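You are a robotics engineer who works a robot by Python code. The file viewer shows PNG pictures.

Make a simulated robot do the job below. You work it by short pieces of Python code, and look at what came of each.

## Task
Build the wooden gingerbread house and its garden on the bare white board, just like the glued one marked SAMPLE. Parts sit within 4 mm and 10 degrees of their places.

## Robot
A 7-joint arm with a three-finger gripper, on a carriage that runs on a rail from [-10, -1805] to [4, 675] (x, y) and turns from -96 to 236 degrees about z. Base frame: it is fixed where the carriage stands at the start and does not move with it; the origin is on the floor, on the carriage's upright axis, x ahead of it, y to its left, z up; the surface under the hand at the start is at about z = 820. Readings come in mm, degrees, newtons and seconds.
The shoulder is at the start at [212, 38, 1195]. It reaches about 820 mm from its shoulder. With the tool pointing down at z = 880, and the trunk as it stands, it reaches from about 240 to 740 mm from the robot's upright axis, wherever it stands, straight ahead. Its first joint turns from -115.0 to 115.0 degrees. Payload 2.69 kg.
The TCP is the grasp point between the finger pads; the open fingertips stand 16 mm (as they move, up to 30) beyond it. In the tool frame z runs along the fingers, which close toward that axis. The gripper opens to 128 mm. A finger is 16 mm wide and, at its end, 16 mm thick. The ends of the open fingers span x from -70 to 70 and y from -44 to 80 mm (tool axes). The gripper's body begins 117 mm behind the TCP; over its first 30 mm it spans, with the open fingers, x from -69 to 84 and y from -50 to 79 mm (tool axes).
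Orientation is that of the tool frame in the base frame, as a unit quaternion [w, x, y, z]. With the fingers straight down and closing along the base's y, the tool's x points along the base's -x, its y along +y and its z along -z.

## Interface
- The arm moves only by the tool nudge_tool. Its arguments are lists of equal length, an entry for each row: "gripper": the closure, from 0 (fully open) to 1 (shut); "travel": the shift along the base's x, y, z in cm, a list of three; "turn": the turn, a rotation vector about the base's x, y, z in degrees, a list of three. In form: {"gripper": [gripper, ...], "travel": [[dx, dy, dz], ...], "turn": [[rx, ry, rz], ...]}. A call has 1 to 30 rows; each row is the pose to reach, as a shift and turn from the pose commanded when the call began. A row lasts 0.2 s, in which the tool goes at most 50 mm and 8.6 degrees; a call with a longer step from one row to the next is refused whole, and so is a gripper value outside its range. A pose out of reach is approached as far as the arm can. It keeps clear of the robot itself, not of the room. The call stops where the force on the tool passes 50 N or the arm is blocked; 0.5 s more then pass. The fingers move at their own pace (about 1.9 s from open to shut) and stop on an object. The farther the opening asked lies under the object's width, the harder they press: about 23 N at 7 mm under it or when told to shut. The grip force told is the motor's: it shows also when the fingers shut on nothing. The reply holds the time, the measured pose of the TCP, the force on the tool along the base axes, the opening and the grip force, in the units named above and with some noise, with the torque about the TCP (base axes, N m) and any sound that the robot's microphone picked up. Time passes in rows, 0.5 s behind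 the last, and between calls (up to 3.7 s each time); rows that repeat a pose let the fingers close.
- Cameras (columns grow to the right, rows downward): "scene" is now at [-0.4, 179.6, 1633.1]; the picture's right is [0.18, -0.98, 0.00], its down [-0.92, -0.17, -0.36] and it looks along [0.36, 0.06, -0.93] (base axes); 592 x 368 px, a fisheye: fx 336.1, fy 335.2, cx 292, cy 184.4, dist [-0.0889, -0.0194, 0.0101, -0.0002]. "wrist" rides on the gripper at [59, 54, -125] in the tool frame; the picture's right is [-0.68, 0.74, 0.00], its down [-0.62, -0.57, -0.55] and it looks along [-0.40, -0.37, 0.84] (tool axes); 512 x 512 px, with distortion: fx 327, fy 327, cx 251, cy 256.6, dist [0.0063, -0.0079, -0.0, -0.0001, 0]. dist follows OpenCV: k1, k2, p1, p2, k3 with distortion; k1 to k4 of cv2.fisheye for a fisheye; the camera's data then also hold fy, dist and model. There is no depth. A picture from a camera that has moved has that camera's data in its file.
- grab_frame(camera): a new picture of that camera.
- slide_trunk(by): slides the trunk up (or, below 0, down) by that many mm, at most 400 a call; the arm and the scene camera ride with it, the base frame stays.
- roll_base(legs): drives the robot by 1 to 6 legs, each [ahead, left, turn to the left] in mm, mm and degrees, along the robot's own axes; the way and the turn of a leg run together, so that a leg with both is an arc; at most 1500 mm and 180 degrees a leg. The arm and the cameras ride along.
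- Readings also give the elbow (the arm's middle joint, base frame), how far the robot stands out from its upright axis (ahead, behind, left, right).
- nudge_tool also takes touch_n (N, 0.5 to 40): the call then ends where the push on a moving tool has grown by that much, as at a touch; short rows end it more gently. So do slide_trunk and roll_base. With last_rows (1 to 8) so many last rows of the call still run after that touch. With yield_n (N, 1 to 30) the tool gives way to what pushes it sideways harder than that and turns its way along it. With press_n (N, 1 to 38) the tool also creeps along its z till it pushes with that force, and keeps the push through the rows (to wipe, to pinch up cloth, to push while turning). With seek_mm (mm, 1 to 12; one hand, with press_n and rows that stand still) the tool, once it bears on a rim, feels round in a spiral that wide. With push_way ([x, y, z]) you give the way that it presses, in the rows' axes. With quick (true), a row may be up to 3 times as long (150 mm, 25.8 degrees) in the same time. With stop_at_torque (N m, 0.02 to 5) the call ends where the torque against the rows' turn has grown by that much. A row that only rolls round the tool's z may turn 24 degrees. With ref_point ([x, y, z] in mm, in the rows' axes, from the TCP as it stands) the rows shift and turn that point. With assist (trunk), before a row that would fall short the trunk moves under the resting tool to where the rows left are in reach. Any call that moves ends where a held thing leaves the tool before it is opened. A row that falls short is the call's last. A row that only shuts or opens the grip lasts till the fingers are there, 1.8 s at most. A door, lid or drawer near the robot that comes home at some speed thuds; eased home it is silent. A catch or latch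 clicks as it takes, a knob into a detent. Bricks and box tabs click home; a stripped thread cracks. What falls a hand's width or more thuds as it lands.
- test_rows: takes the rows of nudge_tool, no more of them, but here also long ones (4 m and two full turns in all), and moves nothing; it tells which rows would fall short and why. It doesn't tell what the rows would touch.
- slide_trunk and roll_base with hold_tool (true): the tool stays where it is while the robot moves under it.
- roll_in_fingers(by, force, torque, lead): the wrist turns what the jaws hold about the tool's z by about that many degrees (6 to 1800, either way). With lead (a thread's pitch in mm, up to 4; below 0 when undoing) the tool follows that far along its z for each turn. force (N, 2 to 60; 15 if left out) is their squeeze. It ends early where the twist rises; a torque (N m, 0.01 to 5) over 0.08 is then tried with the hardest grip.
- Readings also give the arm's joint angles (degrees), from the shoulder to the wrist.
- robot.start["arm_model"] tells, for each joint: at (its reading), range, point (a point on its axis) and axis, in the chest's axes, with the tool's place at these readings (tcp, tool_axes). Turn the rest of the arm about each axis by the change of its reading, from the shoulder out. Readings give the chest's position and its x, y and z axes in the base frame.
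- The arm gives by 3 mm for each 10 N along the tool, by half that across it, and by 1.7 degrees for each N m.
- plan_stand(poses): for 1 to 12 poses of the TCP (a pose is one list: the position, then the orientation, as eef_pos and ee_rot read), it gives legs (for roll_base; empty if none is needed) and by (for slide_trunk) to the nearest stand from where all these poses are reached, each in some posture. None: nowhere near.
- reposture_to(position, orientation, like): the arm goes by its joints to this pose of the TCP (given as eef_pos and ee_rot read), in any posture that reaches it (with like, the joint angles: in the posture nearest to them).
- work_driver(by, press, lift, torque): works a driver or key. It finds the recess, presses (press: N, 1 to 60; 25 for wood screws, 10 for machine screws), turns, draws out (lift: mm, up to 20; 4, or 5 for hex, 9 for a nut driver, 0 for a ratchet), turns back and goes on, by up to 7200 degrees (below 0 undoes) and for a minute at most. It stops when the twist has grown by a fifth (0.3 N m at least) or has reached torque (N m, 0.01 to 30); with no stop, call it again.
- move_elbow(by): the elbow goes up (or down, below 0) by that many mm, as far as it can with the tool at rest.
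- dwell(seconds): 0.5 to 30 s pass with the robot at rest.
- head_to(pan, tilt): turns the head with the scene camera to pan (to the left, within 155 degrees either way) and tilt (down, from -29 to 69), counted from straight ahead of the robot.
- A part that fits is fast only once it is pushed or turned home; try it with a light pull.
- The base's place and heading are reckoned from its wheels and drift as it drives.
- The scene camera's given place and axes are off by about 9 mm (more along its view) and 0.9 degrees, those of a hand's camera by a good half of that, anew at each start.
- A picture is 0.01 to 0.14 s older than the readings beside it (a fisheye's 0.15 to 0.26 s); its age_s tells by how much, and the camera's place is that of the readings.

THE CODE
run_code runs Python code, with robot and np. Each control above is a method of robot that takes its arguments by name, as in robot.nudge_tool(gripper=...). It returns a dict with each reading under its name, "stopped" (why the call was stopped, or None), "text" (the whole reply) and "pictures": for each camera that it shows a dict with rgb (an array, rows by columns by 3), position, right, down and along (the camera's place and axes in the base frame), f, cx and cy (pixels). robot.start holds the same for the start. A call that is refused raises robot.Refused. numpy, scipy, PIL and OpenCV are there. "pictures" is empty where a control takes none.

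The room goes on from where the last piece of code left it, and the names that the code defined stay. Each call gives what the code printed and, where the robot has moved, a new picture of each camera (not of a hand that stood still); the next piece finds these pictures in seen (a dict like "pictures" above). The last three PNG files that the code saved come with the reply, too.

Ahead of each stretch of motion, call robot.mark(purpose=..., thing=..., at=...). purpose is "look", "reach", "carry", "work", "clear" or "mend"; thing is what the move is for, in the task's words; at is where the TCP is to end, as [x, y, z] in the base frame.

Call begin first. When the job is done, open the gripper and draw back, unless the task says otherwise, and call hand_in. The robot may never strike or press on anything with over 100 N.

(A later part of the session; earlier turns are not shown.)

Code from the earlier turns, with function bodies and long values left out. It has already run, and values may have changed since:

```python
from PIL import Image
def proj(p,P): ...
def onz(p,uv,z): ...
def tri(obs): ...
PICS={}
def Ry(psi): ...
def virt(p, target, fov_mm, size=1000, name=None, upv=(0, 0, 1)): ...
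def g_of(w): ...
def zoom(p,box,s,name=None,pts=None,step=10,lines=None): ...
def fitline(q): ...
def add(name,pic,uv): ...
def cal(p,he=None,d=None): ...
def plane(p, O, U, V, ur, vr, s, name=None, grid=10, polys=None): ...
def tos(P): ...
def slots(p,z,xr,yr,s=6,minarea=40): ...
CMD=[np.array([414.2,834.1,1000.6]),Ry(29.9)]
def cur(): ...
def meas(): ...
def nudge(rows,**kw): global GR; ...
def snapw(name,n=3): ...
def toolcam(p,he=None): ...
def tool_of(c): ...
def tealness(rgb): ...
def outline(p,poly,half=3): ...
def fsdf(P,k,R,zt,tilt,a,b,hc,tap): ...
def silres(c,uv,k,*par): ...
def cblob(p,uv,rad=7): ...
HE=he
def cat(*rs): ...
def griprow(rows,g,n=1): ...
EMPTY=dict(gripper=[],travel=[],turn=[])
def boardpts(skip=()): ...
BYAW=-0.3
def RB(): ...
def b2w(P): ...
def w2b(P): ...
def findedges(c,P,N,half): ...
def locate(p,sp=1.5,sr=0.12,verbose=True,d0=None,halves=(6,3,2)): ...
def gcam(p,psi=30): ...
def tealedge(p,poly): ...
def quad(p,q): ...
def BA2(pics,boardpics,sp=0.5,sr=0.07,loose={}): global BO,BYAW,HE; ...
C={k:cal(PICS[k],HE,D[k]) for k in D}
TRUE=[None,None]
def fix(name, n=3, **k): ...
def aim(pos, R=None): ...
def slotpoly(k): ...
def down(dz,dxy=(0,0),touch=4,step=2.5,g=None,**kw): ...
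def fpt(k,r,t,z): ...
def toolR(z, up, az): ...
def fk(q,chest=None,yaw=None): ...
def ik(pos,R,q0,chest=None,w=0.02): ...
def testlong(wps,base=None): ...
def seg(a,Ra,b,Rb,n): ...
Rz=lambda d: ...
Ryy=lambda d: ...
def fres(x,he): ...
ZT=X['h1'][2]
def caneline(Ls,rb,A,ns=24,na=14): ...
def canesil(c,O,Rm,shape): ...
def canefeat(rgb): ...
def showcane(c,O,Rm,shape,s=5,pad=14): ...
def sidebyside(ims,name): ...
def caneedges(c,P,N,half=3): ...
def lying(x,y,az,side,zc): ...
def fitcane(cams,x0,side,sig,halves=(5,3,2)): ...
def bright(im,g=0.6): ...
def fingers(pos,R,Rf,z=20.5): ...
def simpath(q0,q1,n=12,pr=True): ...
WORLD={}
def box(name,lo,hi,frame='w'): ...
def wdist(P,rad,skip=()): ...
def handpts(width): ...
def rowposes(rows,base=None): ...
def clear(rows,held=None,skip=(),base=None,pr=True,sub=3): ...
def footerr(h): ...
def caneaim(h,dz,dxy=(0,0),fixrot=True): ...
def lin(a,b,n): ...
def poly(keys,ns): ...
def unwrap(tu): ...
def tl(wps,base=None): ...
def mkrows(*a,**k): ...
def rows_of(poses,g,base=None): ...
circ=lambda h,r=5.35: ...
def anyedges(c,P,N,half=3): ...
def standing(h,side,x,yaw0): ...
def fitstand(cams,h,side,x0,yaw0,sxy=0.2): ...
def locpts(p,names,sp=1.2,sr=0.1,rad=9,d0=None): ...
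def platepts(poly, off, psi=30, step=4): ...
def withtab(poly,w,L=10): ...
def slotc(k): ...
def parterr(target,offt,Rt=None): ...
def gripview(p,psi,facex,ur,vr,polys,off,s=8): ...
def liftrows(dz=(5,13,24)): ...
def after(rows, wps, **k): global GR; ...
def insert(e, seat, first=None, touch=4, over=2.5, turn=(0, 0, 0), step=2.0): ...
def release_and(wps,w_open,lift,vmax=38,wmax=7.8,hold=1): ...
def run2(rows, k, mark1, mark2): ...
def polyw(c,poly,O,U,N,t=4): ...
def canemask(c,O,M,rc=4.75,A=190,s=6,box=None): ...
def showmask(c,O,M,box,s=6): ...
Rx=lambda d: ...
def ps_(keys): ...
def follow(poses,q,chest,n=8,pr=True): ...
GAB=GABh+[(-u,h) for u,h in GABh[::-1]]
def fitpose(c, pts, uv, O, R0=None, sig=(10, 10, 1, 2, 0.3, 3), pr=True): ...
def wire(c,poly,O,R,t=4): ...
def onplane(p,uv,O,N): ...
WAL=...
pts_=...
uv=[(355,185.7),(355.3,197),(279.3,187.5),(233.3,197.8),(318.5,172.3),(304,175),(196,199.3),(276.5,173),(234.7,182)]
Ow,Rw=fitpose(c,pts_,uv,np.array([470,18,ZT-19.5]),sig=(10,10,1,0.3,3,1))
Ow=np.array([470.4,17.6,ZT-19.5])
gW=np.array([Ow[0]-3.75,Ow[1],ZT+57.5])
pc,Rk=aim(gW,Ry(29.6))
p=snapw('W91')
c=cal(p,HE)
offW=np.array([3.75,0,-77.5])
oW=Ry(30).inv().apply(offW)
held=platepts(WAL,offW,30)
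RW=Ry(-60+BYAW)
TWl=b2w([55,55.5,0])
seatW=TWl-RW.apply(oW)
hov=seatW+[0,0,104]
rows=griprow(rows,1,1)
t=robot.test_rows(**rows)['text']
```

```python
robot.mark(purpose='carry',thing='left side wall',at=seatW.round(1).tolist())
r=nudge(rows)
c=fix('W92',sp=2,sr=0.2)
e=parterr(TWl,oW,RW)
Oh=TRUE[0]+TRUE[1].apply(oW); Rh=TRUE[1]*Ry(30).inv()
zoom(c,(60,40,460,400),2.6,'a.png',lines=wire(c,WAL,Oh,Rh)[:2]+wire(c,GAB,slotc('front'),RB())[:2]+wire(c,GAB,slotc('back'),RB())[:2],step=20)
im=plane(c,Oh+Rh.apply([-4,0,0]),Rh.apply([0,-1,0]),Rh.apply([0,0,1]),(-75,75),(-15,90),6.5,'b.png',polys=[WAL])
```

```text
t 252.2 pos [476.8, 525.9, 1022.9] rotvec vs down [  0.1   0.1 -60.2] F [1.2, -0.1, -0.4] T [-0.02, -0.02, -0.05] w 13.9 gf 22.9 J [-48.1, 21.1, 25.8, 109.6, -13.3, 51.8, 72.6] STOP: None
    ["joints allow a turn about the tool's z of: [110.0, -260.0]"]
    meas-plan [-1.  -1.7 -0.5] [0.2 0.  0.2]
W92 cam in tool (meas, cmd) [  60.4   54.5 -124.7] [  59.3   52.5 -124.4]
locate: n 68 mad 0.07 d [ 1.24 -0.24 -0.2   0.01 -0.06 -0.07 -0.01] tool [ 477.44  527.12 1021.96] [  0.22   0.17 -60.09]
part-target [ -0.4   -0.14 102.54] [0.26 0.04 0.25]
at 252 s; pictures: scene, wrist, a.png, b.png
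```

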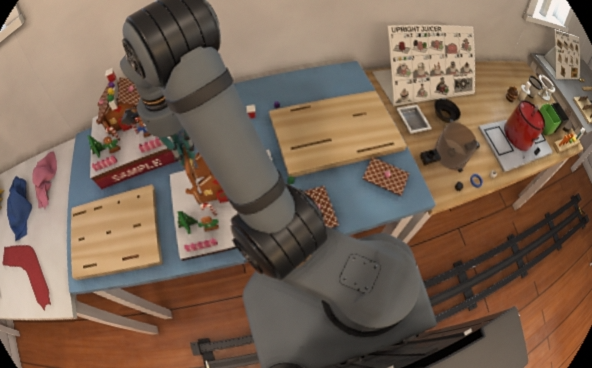

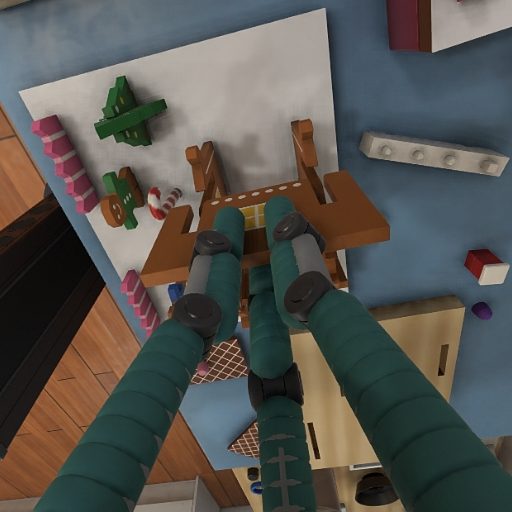

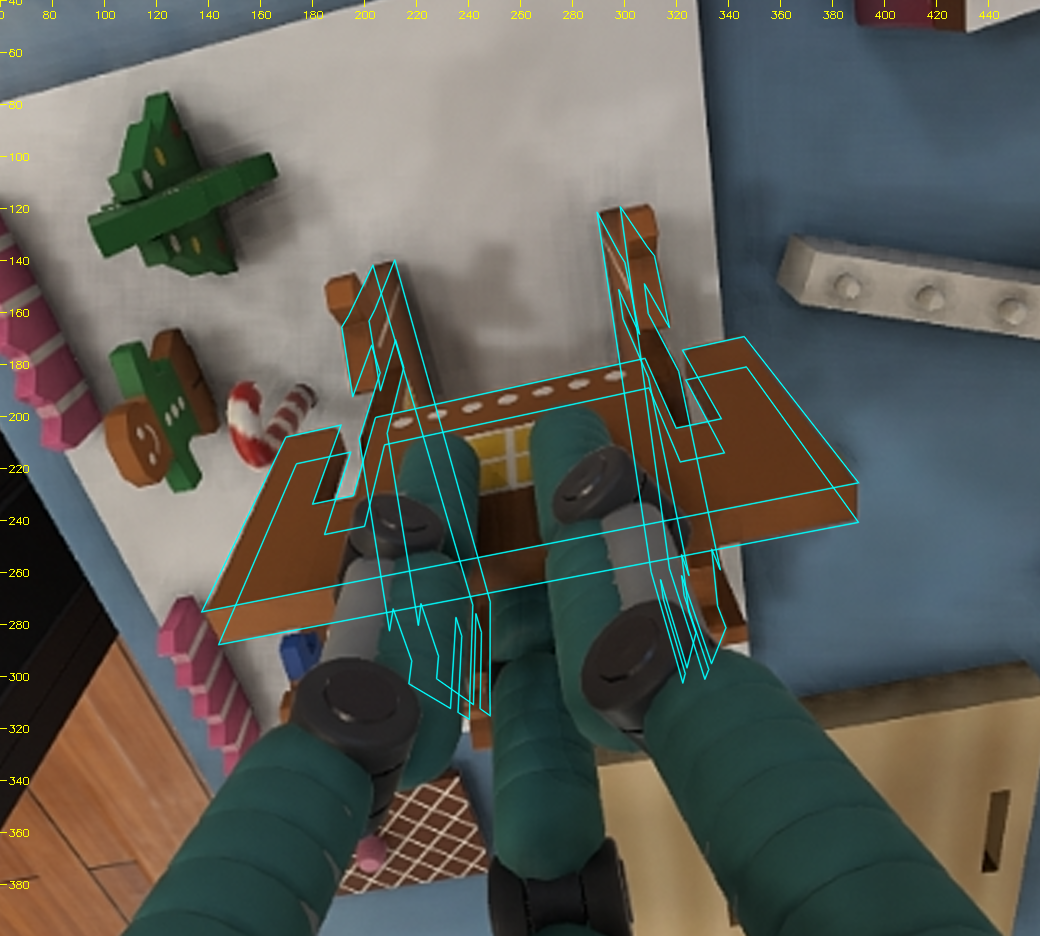

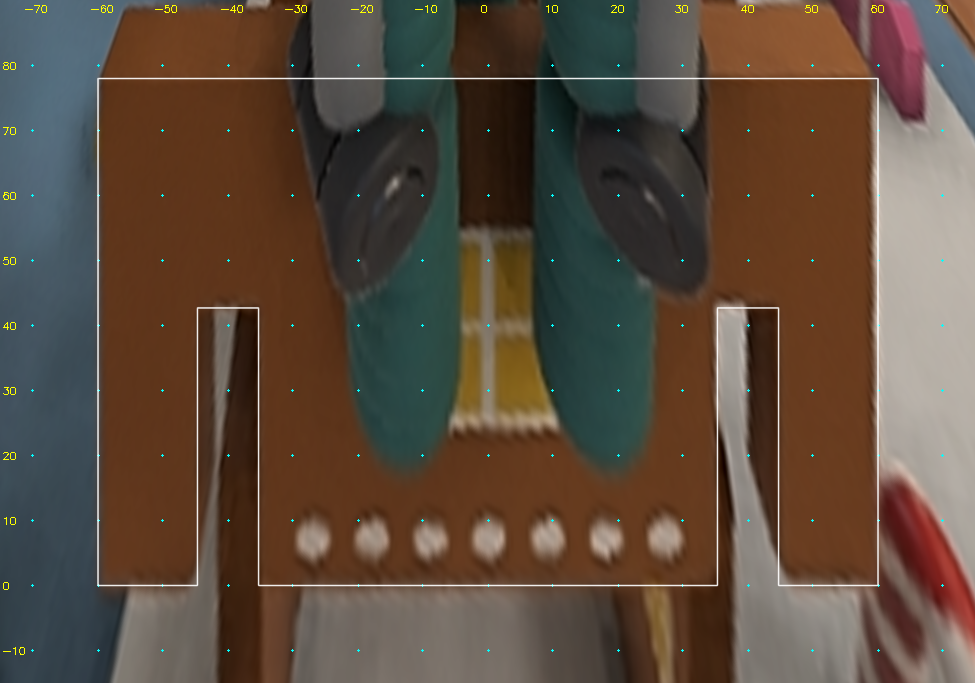

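```python
zs=list(np.arange(4.8,48.1,4.8))
rows=dict(gripper=[1.0]*len(zs),travel=[[0.03,0.0,-z/10] for z in zs],turn=[[-0.2,0,-0.2]]*len(zs))
r=nudge(rows,touch_n=4)
c=fix('W93',sp=2,sr=0.2)
e=parterr(TWl,oW,RW)
```

```text
t 254.5 pos [477.5, 528.3, 974.7] rotvec vs down [ -0.2   0.  -60.6] F [-0.3, 0.1, -0.1] T [-0.01, 0.05, -0.02] w 13.9 gf 22.2 J [-49.2, 22.2, 32.7, 111.5, -11.1, 42.0, 76.3] STOP: None
    ["joints allow a turn about the tool's z of: [100.0, -260.0]"]
    meas-plan [-0.6  0.7 -0.7] [ 0.   0.1 -0. ]
W93 cam in tool (meas, cmd) [  59.1   55.1 -125.4] [  59.9   55.2 -124.7]
locate: n 62 mad 0.07 d [-0.38  0.47 -0.51 -0.12 -0.04 -0.16 -0.02] tool [477.47 528.72 974.59] [ -0.44  -0.07 -60.59]
part-target [-0.56  0.58 55.21] [-0.4   0.15 -0.25]
at 255 s; pictures: scene, wrist
```

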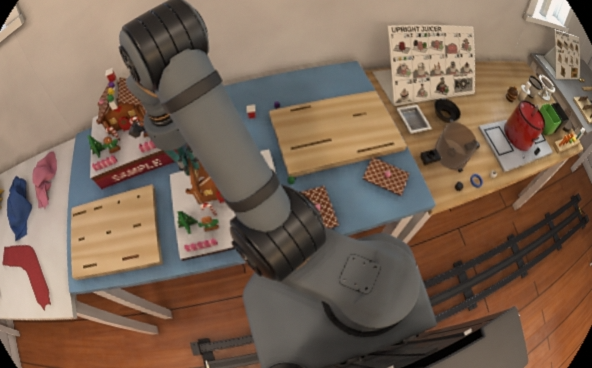

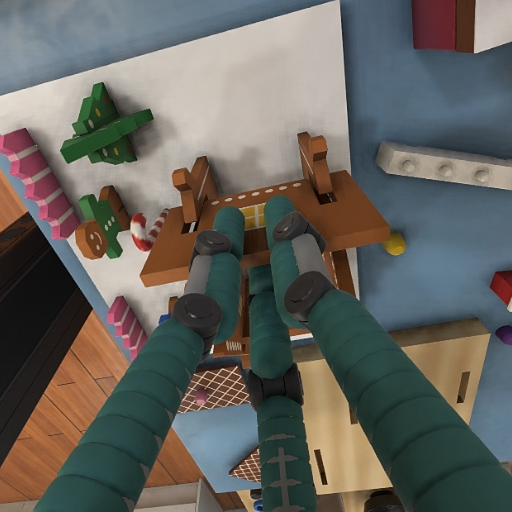

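```python
zs=[2,5,8.5]+list(np.arange(13,51,4.6))+[52.5,54.5,56.2,57.8]
rows=dict(gripper=[1.0]*len(zs),travel=[[0.05,-0.08,-z/10] for z in zs],turn=[[0.2,0,0.1]]*len(zs))
r=nudge(rows,touch_n=5)
c=fix('W94',sp=2,sr=0.2)
e=parterr(TWl,oW,RW)
```

```text
t 258.5 pos [477.9, 526.2, 920.1] rotvec vs down [  0.4  -0.1 -60.5] F [-0.2, 0.8, -1.3] T [0.02, -0.04, 0.01] w 13.9 gf 23.1 J [-50.0, 23.7, 40.8, 113.5, -7.3, 29.4, 78.6] STOP: stopped in row 16: the force on the tool changed by as much as was asked; the commanded pose now lies on the row's line, as far along as the tool got
    ["joints allow a turn about the tool's z of: [100.0, -270.0]", "stopped in row 16: the force on the tool changed by as much as was asked; the commanded pose now lies on the row's line, as far along as the tool got"]
    meas-plan [-0.7 -0.6  2.5] [ 0.2 -0.3 -0.1]
W94 cam in tool (meas, cmd) [  59.7   56.  -124.3] [  59.4   55.3 -124.7]
locate: n 44 mad 0.07 d [-0.95  0.23  0.15 -0.12  0.06 -0.02  0.09] tool [477.57 527.44 919.48] [  0.15  -0.08 -60.57]
part-target [-0.07 -0.06  0.08] [ 0.08 -0.14 -0.22]
at 258 s; pictures: scene, wrist
```

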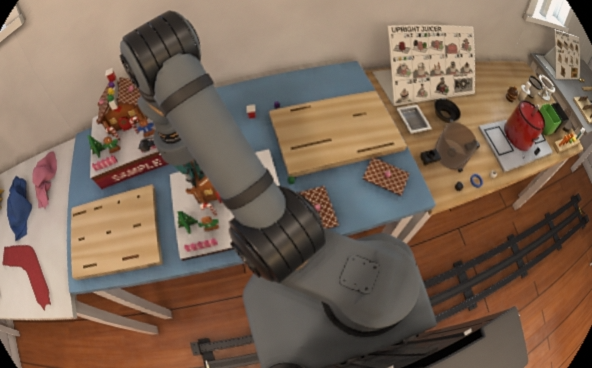

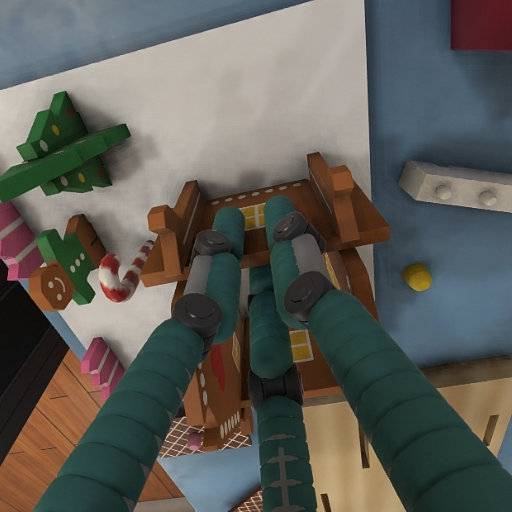

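```python
WORLD.pop('wall2'); box('wL',[-5,51.5,0],[115,59.5,78],'b')
tg=np.array([632,488,845.])
V={}
ims=[]
for k_ in('W69','W92','W86','W1'):
    V[k_]=virt(C[k_],tg,170,680); im=zoom(V[k_],(0,0,680,680),1,None,step=50); ims.append(im)
Image.fromarray(np.vstack([np.hstack(ims[:2]),np.hstack(ims[2:])])).save('a.png')
ims=[]
for k_ in('W0','W18','W87','W93'):
    V[k_]=virt(C[k_],tg,170,680); im=zoom(V[k_],(0,0,680,680),1,None,step=50); ims.append(im)
Image.fromarray(np.vstack([np.hstack(ims[:2]),np.hstack(ims[2:])])).save('b.png')
```

```text
at 258 s; pictures: a.png, b.png
```

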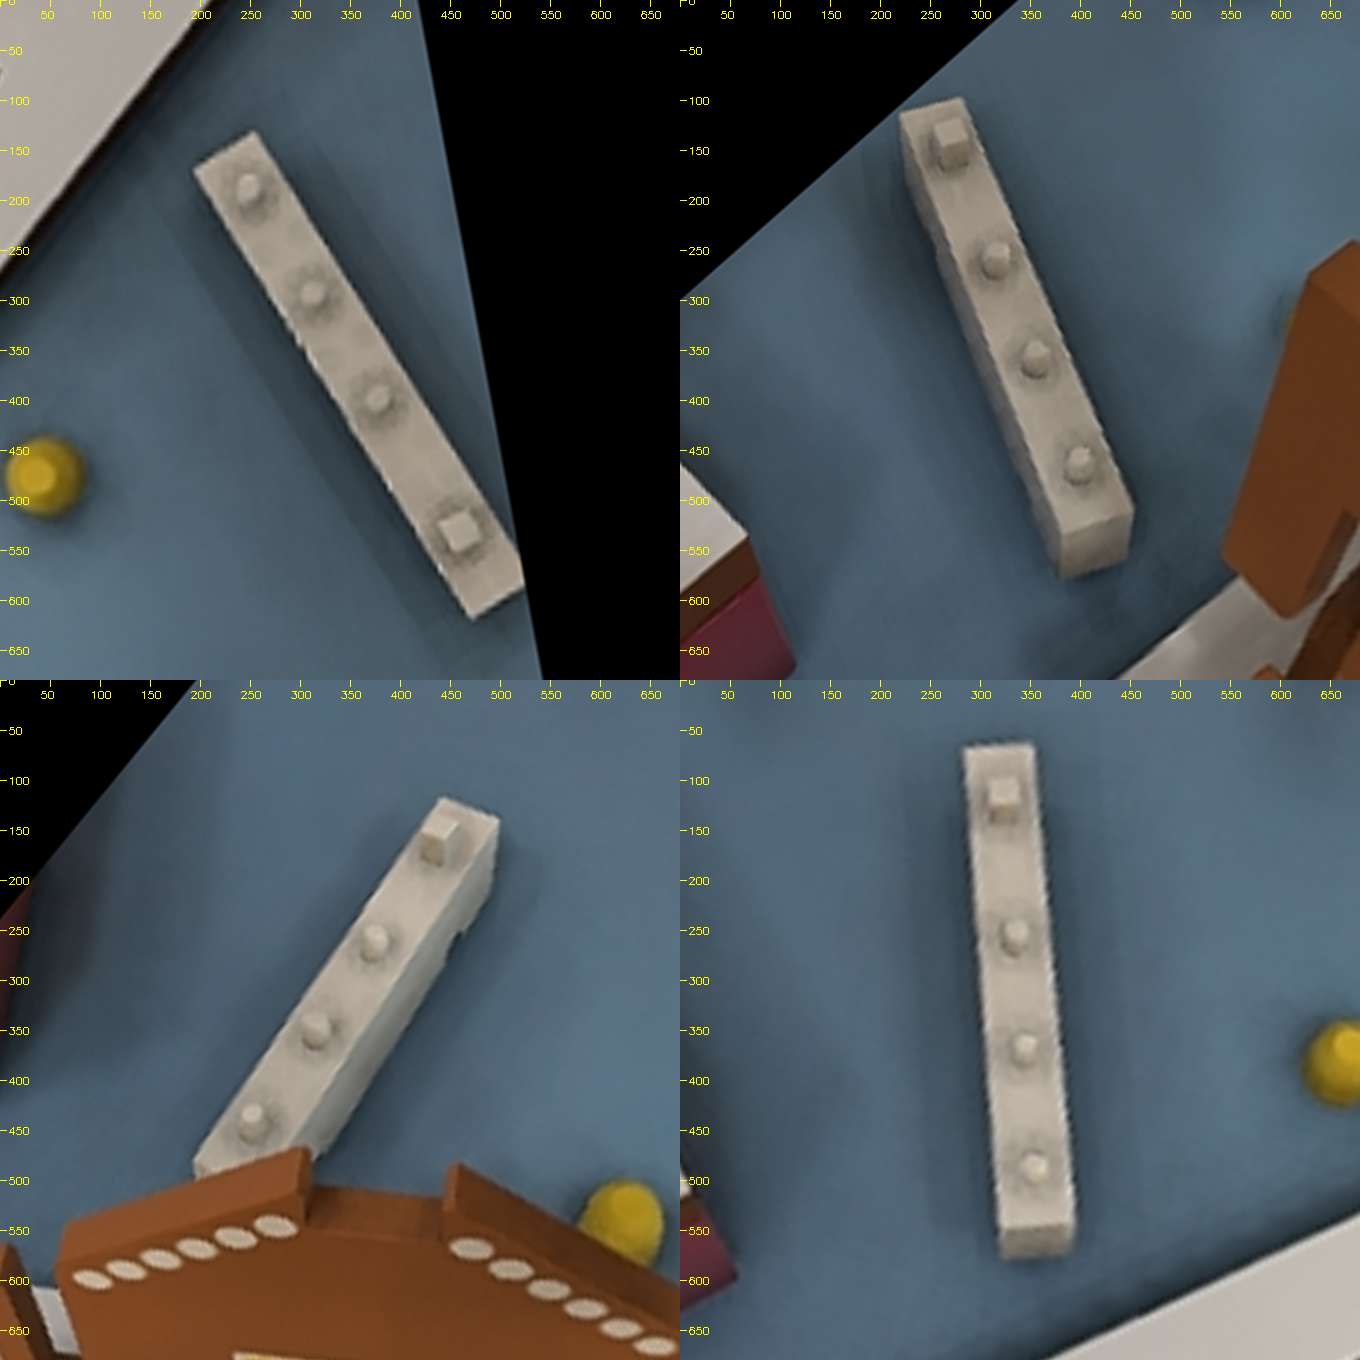

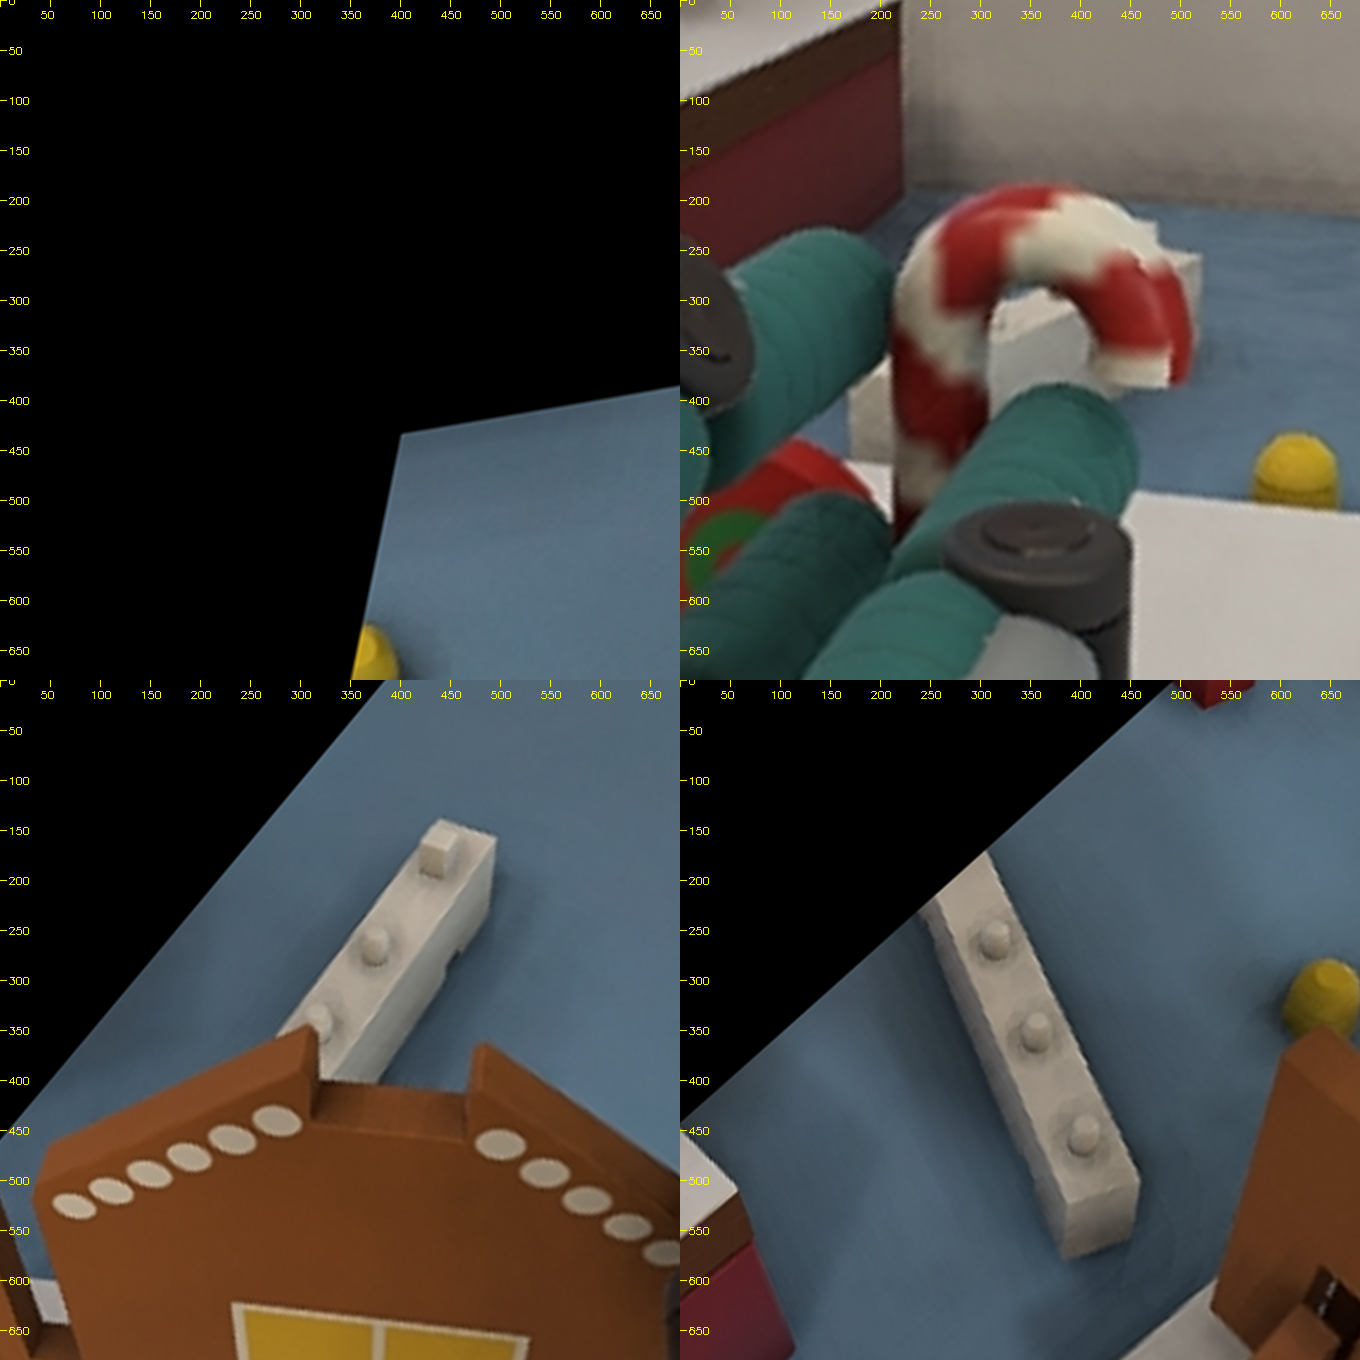

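```python
ob={'FR':[('W69',(194,170)),('W92',(453,508)),('W1',(394,541)),('W93',(460,501))],'FL':[('W69',(254,131)),('W92',(383,530)),('W86',(194,480)),('W1',(320,547)),('W93',(388,523))],
'BR':[('W69',(473,619)),('W92',(283,97)),('W86',(499,138)),('W1',(354,62)),('W87',(497,157))],'BL':[('W92',(220,113)),('W86',(443,117)),('W1',(283,67)),('W87',(440,139))],
'p1':[('W69',(247,186)),('W92',(401,457)),('W86',(251,436)),('W1',(354,484)),('W93',(406,447))],'p2':[('W69',(313,293)),('W92',(358,350)),('W86',(316,343)),('W1',(345,364)),('W93',(357,342))],
'p3':[('W69',(378,399)),('W92',(317,252)),('W86',(375,256)),('W1',(335,252)),('W93',(317,250))],'sq':[('W69',(459,530)),('W92',(272,131)),('W86',(441,150)),('W1',(324,113)),('W87',(438,159))]}
RP={}
for k_,o in ob.items():
    RP[k_],res=tri([(V[n],np.array(u,float)) for n,u in o]); print(k_,RP[k_].round(1),[list(x) for x in res])
rc=(RP['FR']+RP['FL']+RP['BR']+RP['BL'])/4; ax=(RP['BR']+RP['BL']-RP['FR']-RP['FL'])/2; print(rc,np.linalg.norm(ax),np.degrees(np.arctan2(ax[1],ax[0]))); ax[2]=0; ax/=np.linalg.norm(ax); ay=np.cross([0,0,1],ax)
for k_ in RP: print(k_,np.round([(RP[k_]-rc)@ax,(RP[k_]-rc)@ay,RP[k_][2]-822.5],1))
ims=[]
for k_,sg in(('W86',-1),('W87',-1),('W92',1),('W93',1),('W94',1)):
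    O=rc+sg*9*ay; O[2]=822.5
    ims.append(bright(plane(C[k_],O,ax,[0,0,1],(-75,75),(-8,42),5,None),.8))
for k_ in('W14','W15','W16','W17','W19','W20','W21','W29'):
    print(k_,C[k_]['position'].round(0),proj(C[k_],rc).round(0))
Image.fromarray(np.vstack(ims)).save('a.png')
```

```text
FR [578.  499.6 851.2] [[np.float64(0.4), np.float64(0.2)], [np.float64(0.6), np.float64(1.0)], [np.float64(0.1), np.float64(0.7)], [np.float64(-0.5), np.float64(-1.4)]]
FL [584.  515.9 852.2] [[np.float64(-0.7), np.float64(1.0)], [np.float64(-0.3), np.float64(1.4)], [np.float64(-0.9), np.float64(-0.8)], [np.float64(0.7), np.float64(0.2)], [np.float64(-0.4), np.float64(-0.7)]]
BR [698.9 452.5 851.4] [[np.float64(-1.9), np.float64(-0.4)], [np.float64(-1.9), np.float64(-1.8)], [np.float64(1.8), np.float64(1.3)], [np.float64(-1.7), np.float64(0.7)], [np.float64(-0.3), np.float64(-0.0)]]
BL [705.8 468.8 850.4] [[np.float64(-1.5), np.float64(-0.6)], [np.float64(-0.4), np.float64(0.7)], [np.float64(1.8), np.float64(0.1)], [np.float64(-0.3), np.float64(-0.2)]]
p1 [592.1 503.4 860.7] [[np.float64(0.3), np.float64(0.5)], [np.float64(0.7), np.float64(0.8)], [np.float64(-0.1), np.float64(-0.6)], [np.float64(-0.1), np.float64(0.6)], [np.float64(-0.2), np.float64(-0.6)]]
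p2 [620.5 492.3 859.7] [[np.float64(-0.2), np.float64(0.5)], [np.float64(-0.5), np.float64(-0.1)], [np.float64(0.2), np.float64(-1.5)], [np.float64(-0.5), np.float64(0.5)], [np.float64(1.4), np.float64(1.3)]]
p3 [648.5 481.4 859.4] [[np.float64(-0.1), np.float64(-0.1)], [np.float64(0.5), np.float64(-0.4)], [np.float64(-0.2), np.float64(-0.6)], [np.float64(0.5), np.float64(-0.6)], [np.float64(-0.5), np.float64(1.3)]]
sq [682.9 468.  862.8] [[np.float64(0.5), np.float64(-0.5)], [np.float64(-0.1), np.float64(1.4)], [np.float64(-0.1), np.float64(-1.1)], [np.float64(0.6), np.float64(-0.1)], [np.float64(1.0), np.float64(-0.1)]]
[641.66628926 484.22754249 851.29974354] 130.21058988319794 -21.195097560434377
FR [-65.   -8.7  28.7]
FL [-65.3   8.7  29.7]
BR [64.8 -8.9 28.9]
BL [65.4  8.9 27.9]
p1 [-53.1  -0.   38.2]
p2 [-22.6  -0.1  37.2]
p3 [ 7.4 -0.2 36.9]
sq [44.3 -0.2 40.3]
W14 [577. 583. 980.] [[ 229. -947.]]
W15 [578. 584. 979.] [[ 235. -990.]]
W16 [578. 584. 979.] [[ 235. -990.]]
W17 [ 574.  582. 1034.] [[ 228. -446.]]
W19 [241. 387. 958.] [[249. 180.]]
W20 [240. 387. 950.] [[245. 176.]]
W21 [240. 387. 946.] [[243. 174.]]
W29 [243. 529. 985.] [[252. 178.]]
at 258 s; pictures: a.png
```

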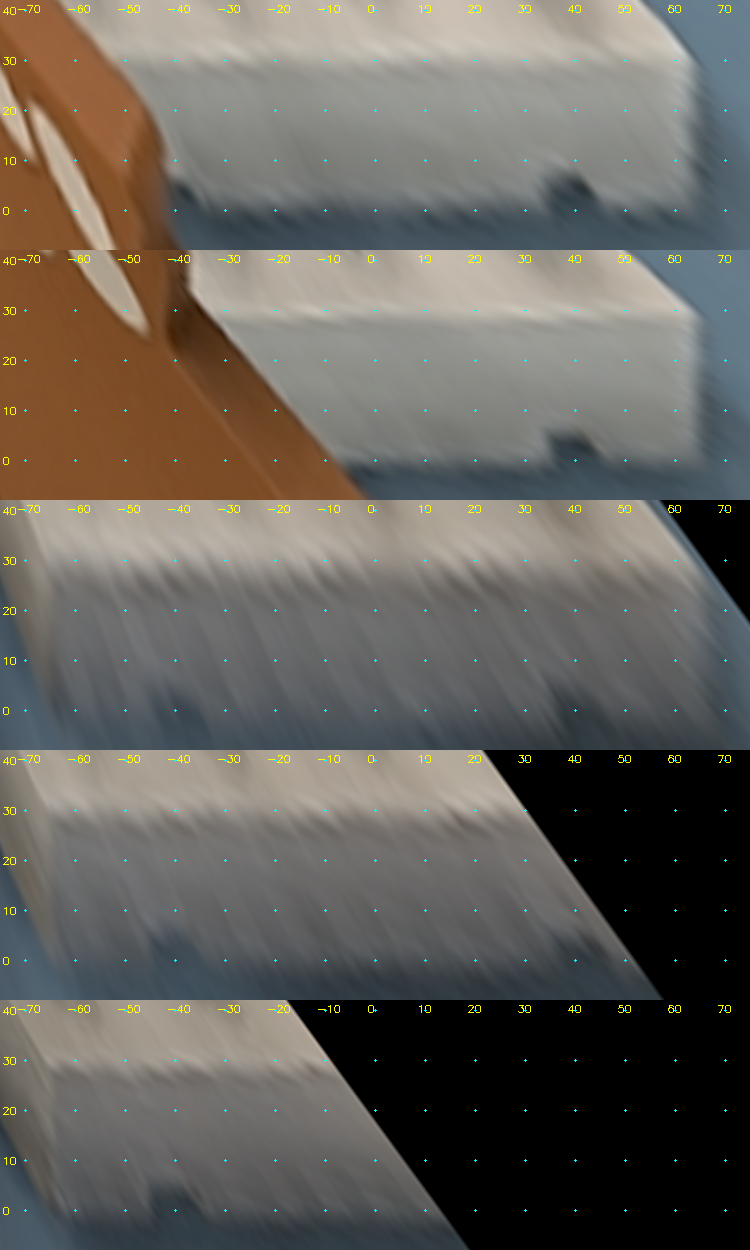

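```python
WORLD['ridge']=(np.array([rc[0],rc[1],842.5]),np.array([65,9,20.]),-21.2)
box('yellow',[581,406,822],[601,426,846]); box('green_s',[434,275,822],[455,296,846]); box('purple',[714,244,822],[735,265,846]); box('chimney',[692,318,822],[728,354,865])
CMD[0]=np.array([478.2,527.0,919.6])
Rr=Ry(-81.2); offR=np.array([5.4,0,-31.5]); oR=Ry(30).inv().apply(offR)
rb=np.array([rc[0],rc[1],822.5]); gR=rb-Rr.apply(oR); print(gR)
rows,k=release_and([([492,527,1002],Ry(-62),g_of(32)),([570,508,995],Ry(-72),g_of(44)),(gR+[0,0,62],Rr,g_of(52))],26,50)
clear(rows); print(robot.test_rows(**rows)['text'])
r=run2(rows,k,dict(purpose='clear',thing='left side wall',at=[478,527,970]),dict(purpose='reach',thing='ridge',at=gR.round(1).tolist()))
c=fix('W95',sp=1.5,sr=0.15)
RID=[(65,0),(65,29),(-65,29),(-65,0),(-44.7,0),(-44.7,6),(-35.3,6),(-35.3,0),(35.3,0),(35.3,6),(44.7,6),(44.7,0)]
zoom(c,(120,90,420,270),3.6,'a.png',lines=wire(c,RID,rb,Rz(-111.2),9),step=20)
```

```text
[643.61906194 489.26209102 854.        ]
clearance [(1.6, 'wL', 'finger1'), (1.6, 'wL', 'finger1'), (1.6, 'wL', 'finger1'), (3.2, 'wL', 'finger1'), (11.6, 'gBm', 'finger1'), (9.7, 'gBm', 'finger1'), (2.7, 'gBt', 'finger3'), (1.6, 'gBt', 'finger3'), 19, 37, 39, 28, 28]
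every row is in reach
t 260.2 pos [478.6, 524.6, 970.0] rotvec vs down [  0.5  -0.1 -60.5] F [-0.6, -0.2, -0.3] T [0.02, 0.0, 0.0] w 25.8 gf 0.0 J [-49.0, 22.4, 32.7, 112.9, -10.0, 39.5, 76.2] STOP: None
    ["joints allow a turn about the tool's z of: [100.0, -260.0]"]
    meas-plan [ 0.4 -2.4  0.4] [ 0.3 -0.3 -0.1]
t 262.5 pos [643.3, 486.4, 914.0] rotvec vs down [  0.    0.1 -81.2] F [-0.2, -0.6, 0.5] T [0.01, 0.0, 0.03] w 52.0 gf 0.0 J [-34.4, 16.1, 60.7, 67.1, -16.3, 61.0, 82.3] STOP: None
    ["joints allow a turn about the tool's z of: [100.0, -260.0]"]
    meas-plan [-0.3 -2.9 -2. ] [ 0.1  0.1 -0. ]
W95 cam in tool (meas, cmd) [  61.5   54.1 -127.1] [  58.5   53.6 -125.1]
locate: n 36 mad 0.16 d [ 0.44  0.05 -0.35 -0.06 -0.   -0.2  -0.02] tool [642.94 488.81 915.48] [ -0.03   0.07 -81.3 ]
at 263 s; pictures: scene, wrist, a.png
```

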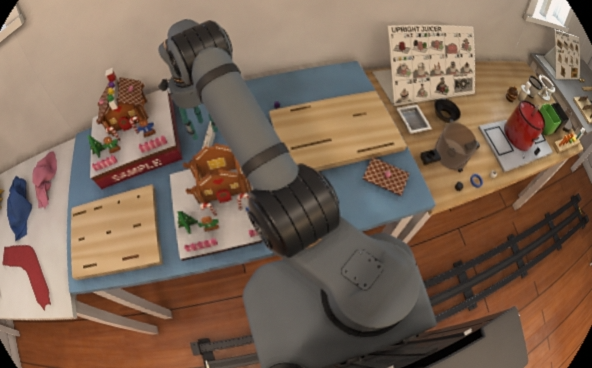

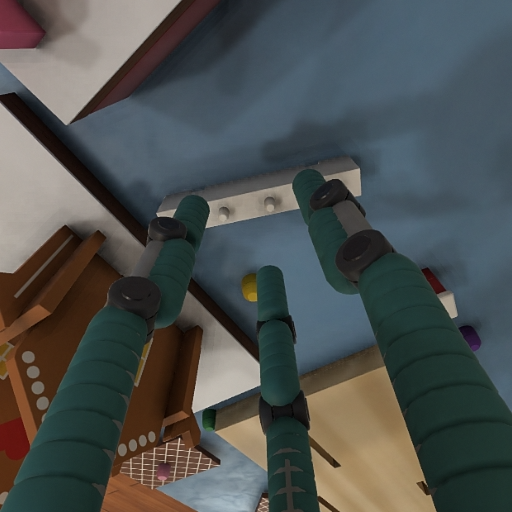

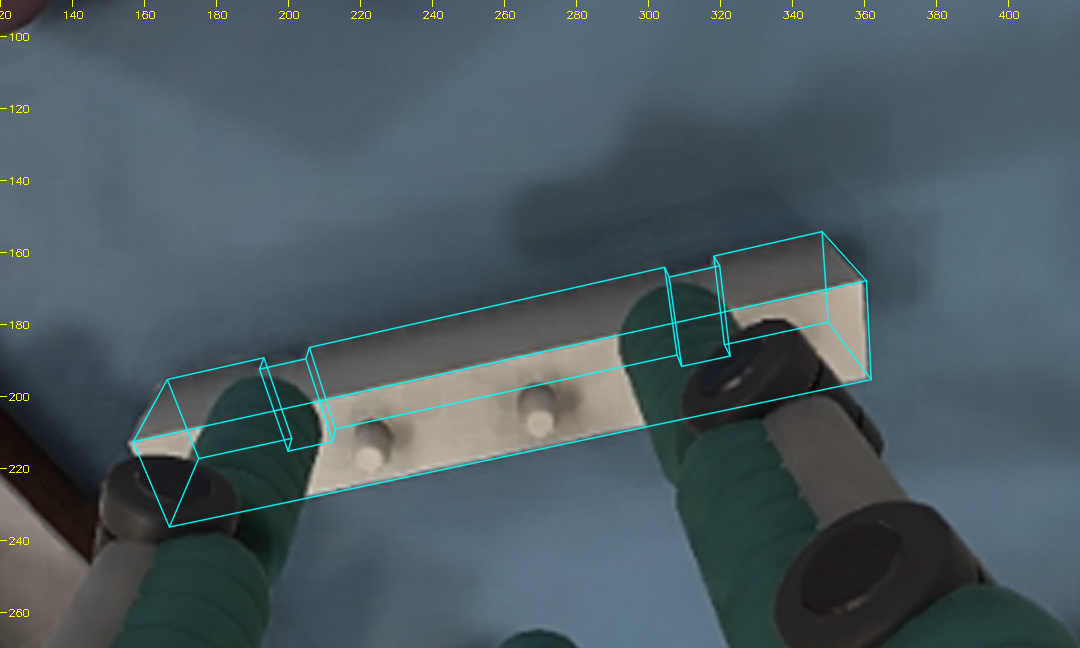

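```python
rb=rb-0.5*ax; gR=rb-Rr.apply(oR)
pc,Rk=aim(gR,Rr); print(pc-CMD[0])
rows=mkrows([(pc+[0,0,40],Rk,g_of(52)),(pc,Rk,g_of(50))],26,7)
rows=griprow(rows,rows['gripper'][-1],1)
robot.mark(purpose='reach',thing='ridge',at=gR.round(1).tolist())
r=nudge(rows)
c=fix('W96',sp=1.5,sr=0.15); print(TRUE[0]-gR)
zoom(c,(100,120,420,320),3.4,'a.png',lines=wire(c,RID,rb,Rz(-111.2),9),step=20)
```

```text
[  0.21181038   0.6346857  -61.4795757 ]
t 263.7 pos [645.8, 489.5, 854.5] rotvec vs down [  0.    0.  -81.2] F [0.3, 0.2, -0.2] T [-0.01, 0.02, 0.01] w 49.9 gf 0.1 J [-34.1, 15.6, 69.7, 63.1, -14.7, 55.2, 84.5] STOP: None
    ["joints allow a turn about the tool's z of: [100.0, -260.0]"]
    meas-plan [ 2.  -0.4 -0. ] [ 0.   0.1 -0.1]
W96 cam in tool (meas, cmd) [  58.9   53.6 -124.3] [  58.    55.8 -124.2]
locate: n 28 mad 0.13 d [ 0.15 -0.09  0.01 -0.14  0.01 -0.07 -0.02] tool [644.92 488.65 853.86] [ -0.26  -0.08 -81.18]
[ 1.77092192 -0.78993662 -0.14139151]
at 264 s; pictures: scene, wrist, a.png
```

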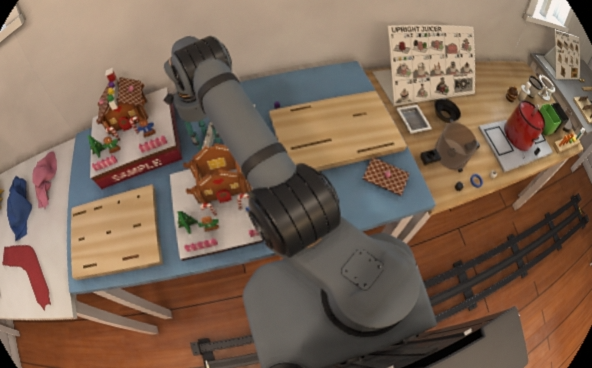

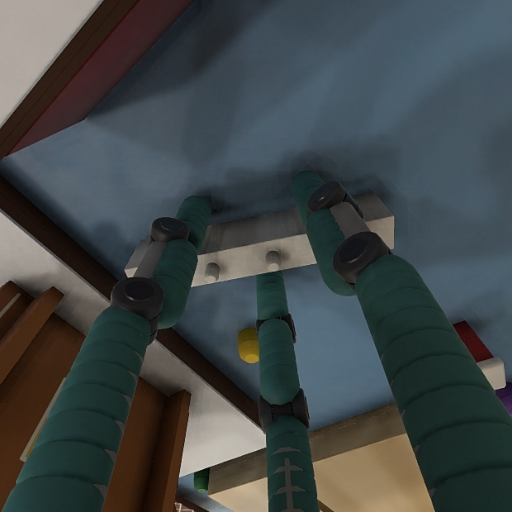

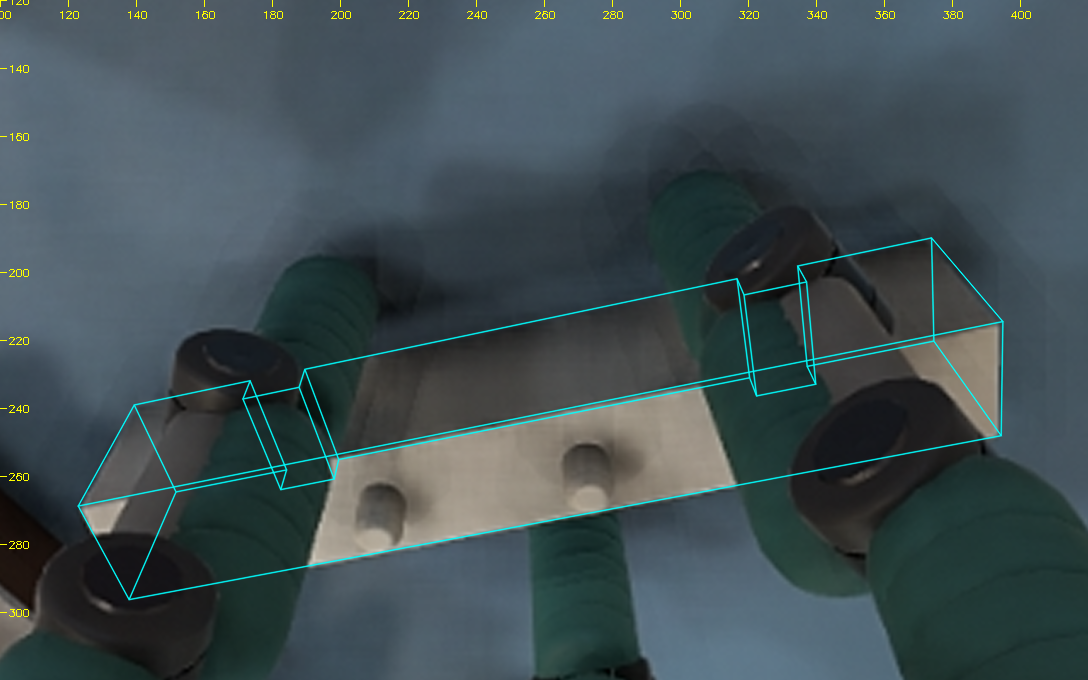

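```python
r=nudge(griprow(EMPTY,1.0,2))
p=snapw('W97'); c=cal(p,HE); C['W97']=c
offR=np.array([5.4,-1.9,-31.4]); oR=Ry(30).inv().apply(offR)
gripview(p,30,offR[0]-9,(-75,75),(-10,50),[RID],offR,7); 
Image.fromarray(bright(gripview(p,30,offR[0]-9,(-75,75),(-10,50),[RID],offR,7),.7)).save('a.png')
hp=platepts(RID,offR,30); held=(hp[0],hp[1]+5)
RW=Ry(-60+BYAW); TR_=b2w([55,0,112]); seatR=TR_-RW.apply(oR); hov=seatR+[0,0,23]; print(seatR,hov)
rows=after(liftrows((4,14)),[([640,488,905],Ry(-79),1),([606,482,1010],Ry(-68),1),([560,478,1030],Ry(-63),1),(hov+[12,0,12],RW,1),(hov,RW,1)],vmax=38,wmax=7.8)
rows=griprow(rows,1,1)
cl=clear(rows,held,skip=('ridge',)); t=robot.test_rows(**rows)['text']; print(t)
```

```text
t 264.6 pos [645.6, 489.7, 854.8] rotvec vs down [  0.   -0.1 -81.2] F [-0.2, 0.0, 0.7] T [0.03, 0.03, 0.03] w 28.3 gf 22.7 J [-34.1, 15.6, 69.6, 63.2, -14.7, 55.1, 84.5] STOP: None
    ['mean force: [0.02, 0.06, 0.2]', "joints allow a turn about the tool's z of: [100.0, -260.0]"]
    meas-plan [ 1.8 -0.2  0.3] [-0.1 -0.  -0.1]
W97 cam in tool (meas, cmd) [  58.7   53.8 -124.3] [  58.3   55.6 -124.5]
[479.38793545 473.75347977 985.3045976 ] [ 479.38793545  473.75347977 1008.3045976 ]
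clearance [(-7.1, 'table', 'held'), (-1.1, 'table', 'held'), (12.0, 'table', 'held'), 24, 22, 15, (3.3, 'gBt', 'held'), (10.1, 'gBt', 'held'), (14.8, 'gBt', 'held'), (9.3, 'gFt', 'held'), (-2.0, 'gBt', 'held'), (-2.0, 'gBt', 'held')]
every row is in reach
at 265 s; pictures: scene, wrist, a.png
```

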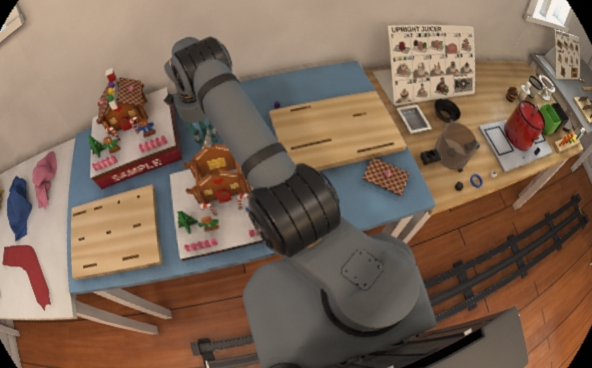

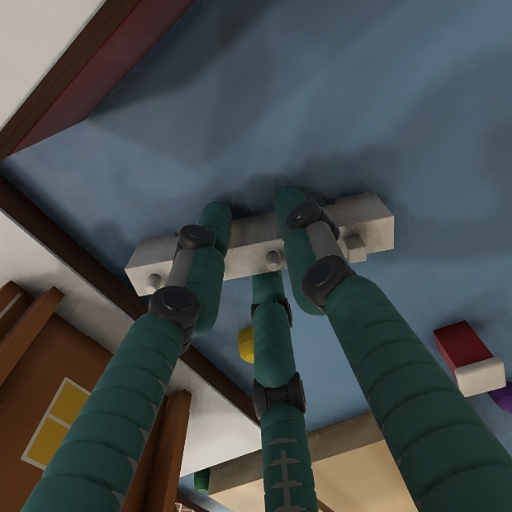

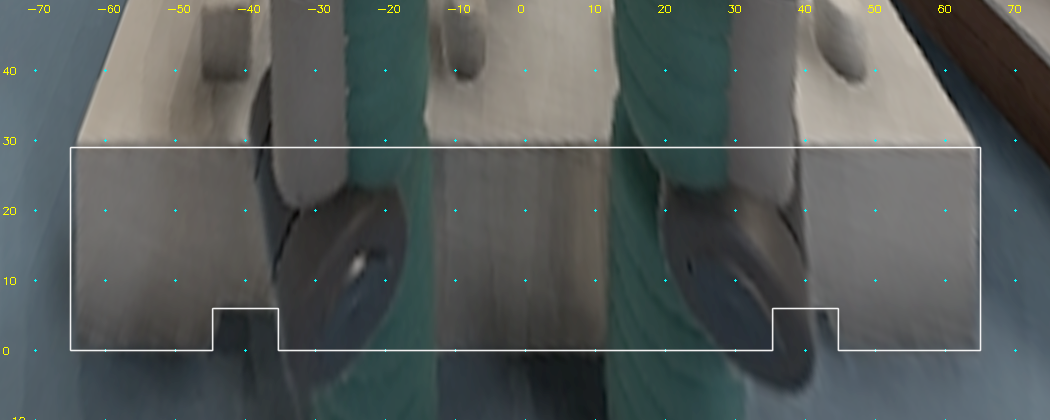

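```python
rows=after(liftrows((4,14)),[([642,488,905],Ry(-79),1),([614,483,1012],Ry(-68),1),([565,478,1032],Ry(-63),1),(hov+[12,0,12],RW,1),(hov,RW,1)],vmax=38,wmax=7.8)
rows=griprow(rows,1,1)
robot.mark(purpose='carry',thing='ridge',at=seatR.round(1).tolist())
r=nudge(rows)
c=fix('W98',sp=2,sr=0.2)
e=parterr(TR_,oR,RW)
Oh=TRUE[0]+TRUE[1].apply(oR); Rh=TRUE[1]*Ry(30).inv()
zoom(c,(80,80,440,380),3,'a.png',lines=wire(c,RID,Oh,Rh,9)[:2]+wire(c,GAB,slotc('front'),RB())[:2]+wire(c,GAB,slotc('back'),RB())[:2],step=20)
Image.fromarray(bright(gripview(PICS['W98'],30,offR[0]-9,(-75,75),(-10,50),[RID],offR,7),.7)).save('b.png')
```

```text
t 267.4 pos [478.5, 472.4, 1008.6] rotvec vs down [  0.    0.1 -60.4] F [-0.5, 0.3, 0.7] T [0.04, -0.02, 0.01] w 28.3 gf 22.6 J [-42.0, 20.7, 23.8, 117.7, -11.5, 44.7, 69.3] STOP: None
    ["joints allow a turn about the tool's z of: [110.0, -260.0]"]
    meas-plan [-0.9 -1.4  0.3] [ 0.1  0.1 -0.1]
W98 cam in tool (meas, cmd) [  59.8   53.9 -124.7] [  58.8   52.6 -125. ]
locate: n 33 mad 0.07 d [ 0.94  0.71  0.31  0.06 -0.06 -0.03  0.02] tool [ 478.76  473.55 1008.22] [  0.07   0.05 -60.34]
part-target [-0.64 -0.16 22.9 ] [0.08 0.01 0.  ]
at 267 s; pictures: scene, wrist, a.png, b.png
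```

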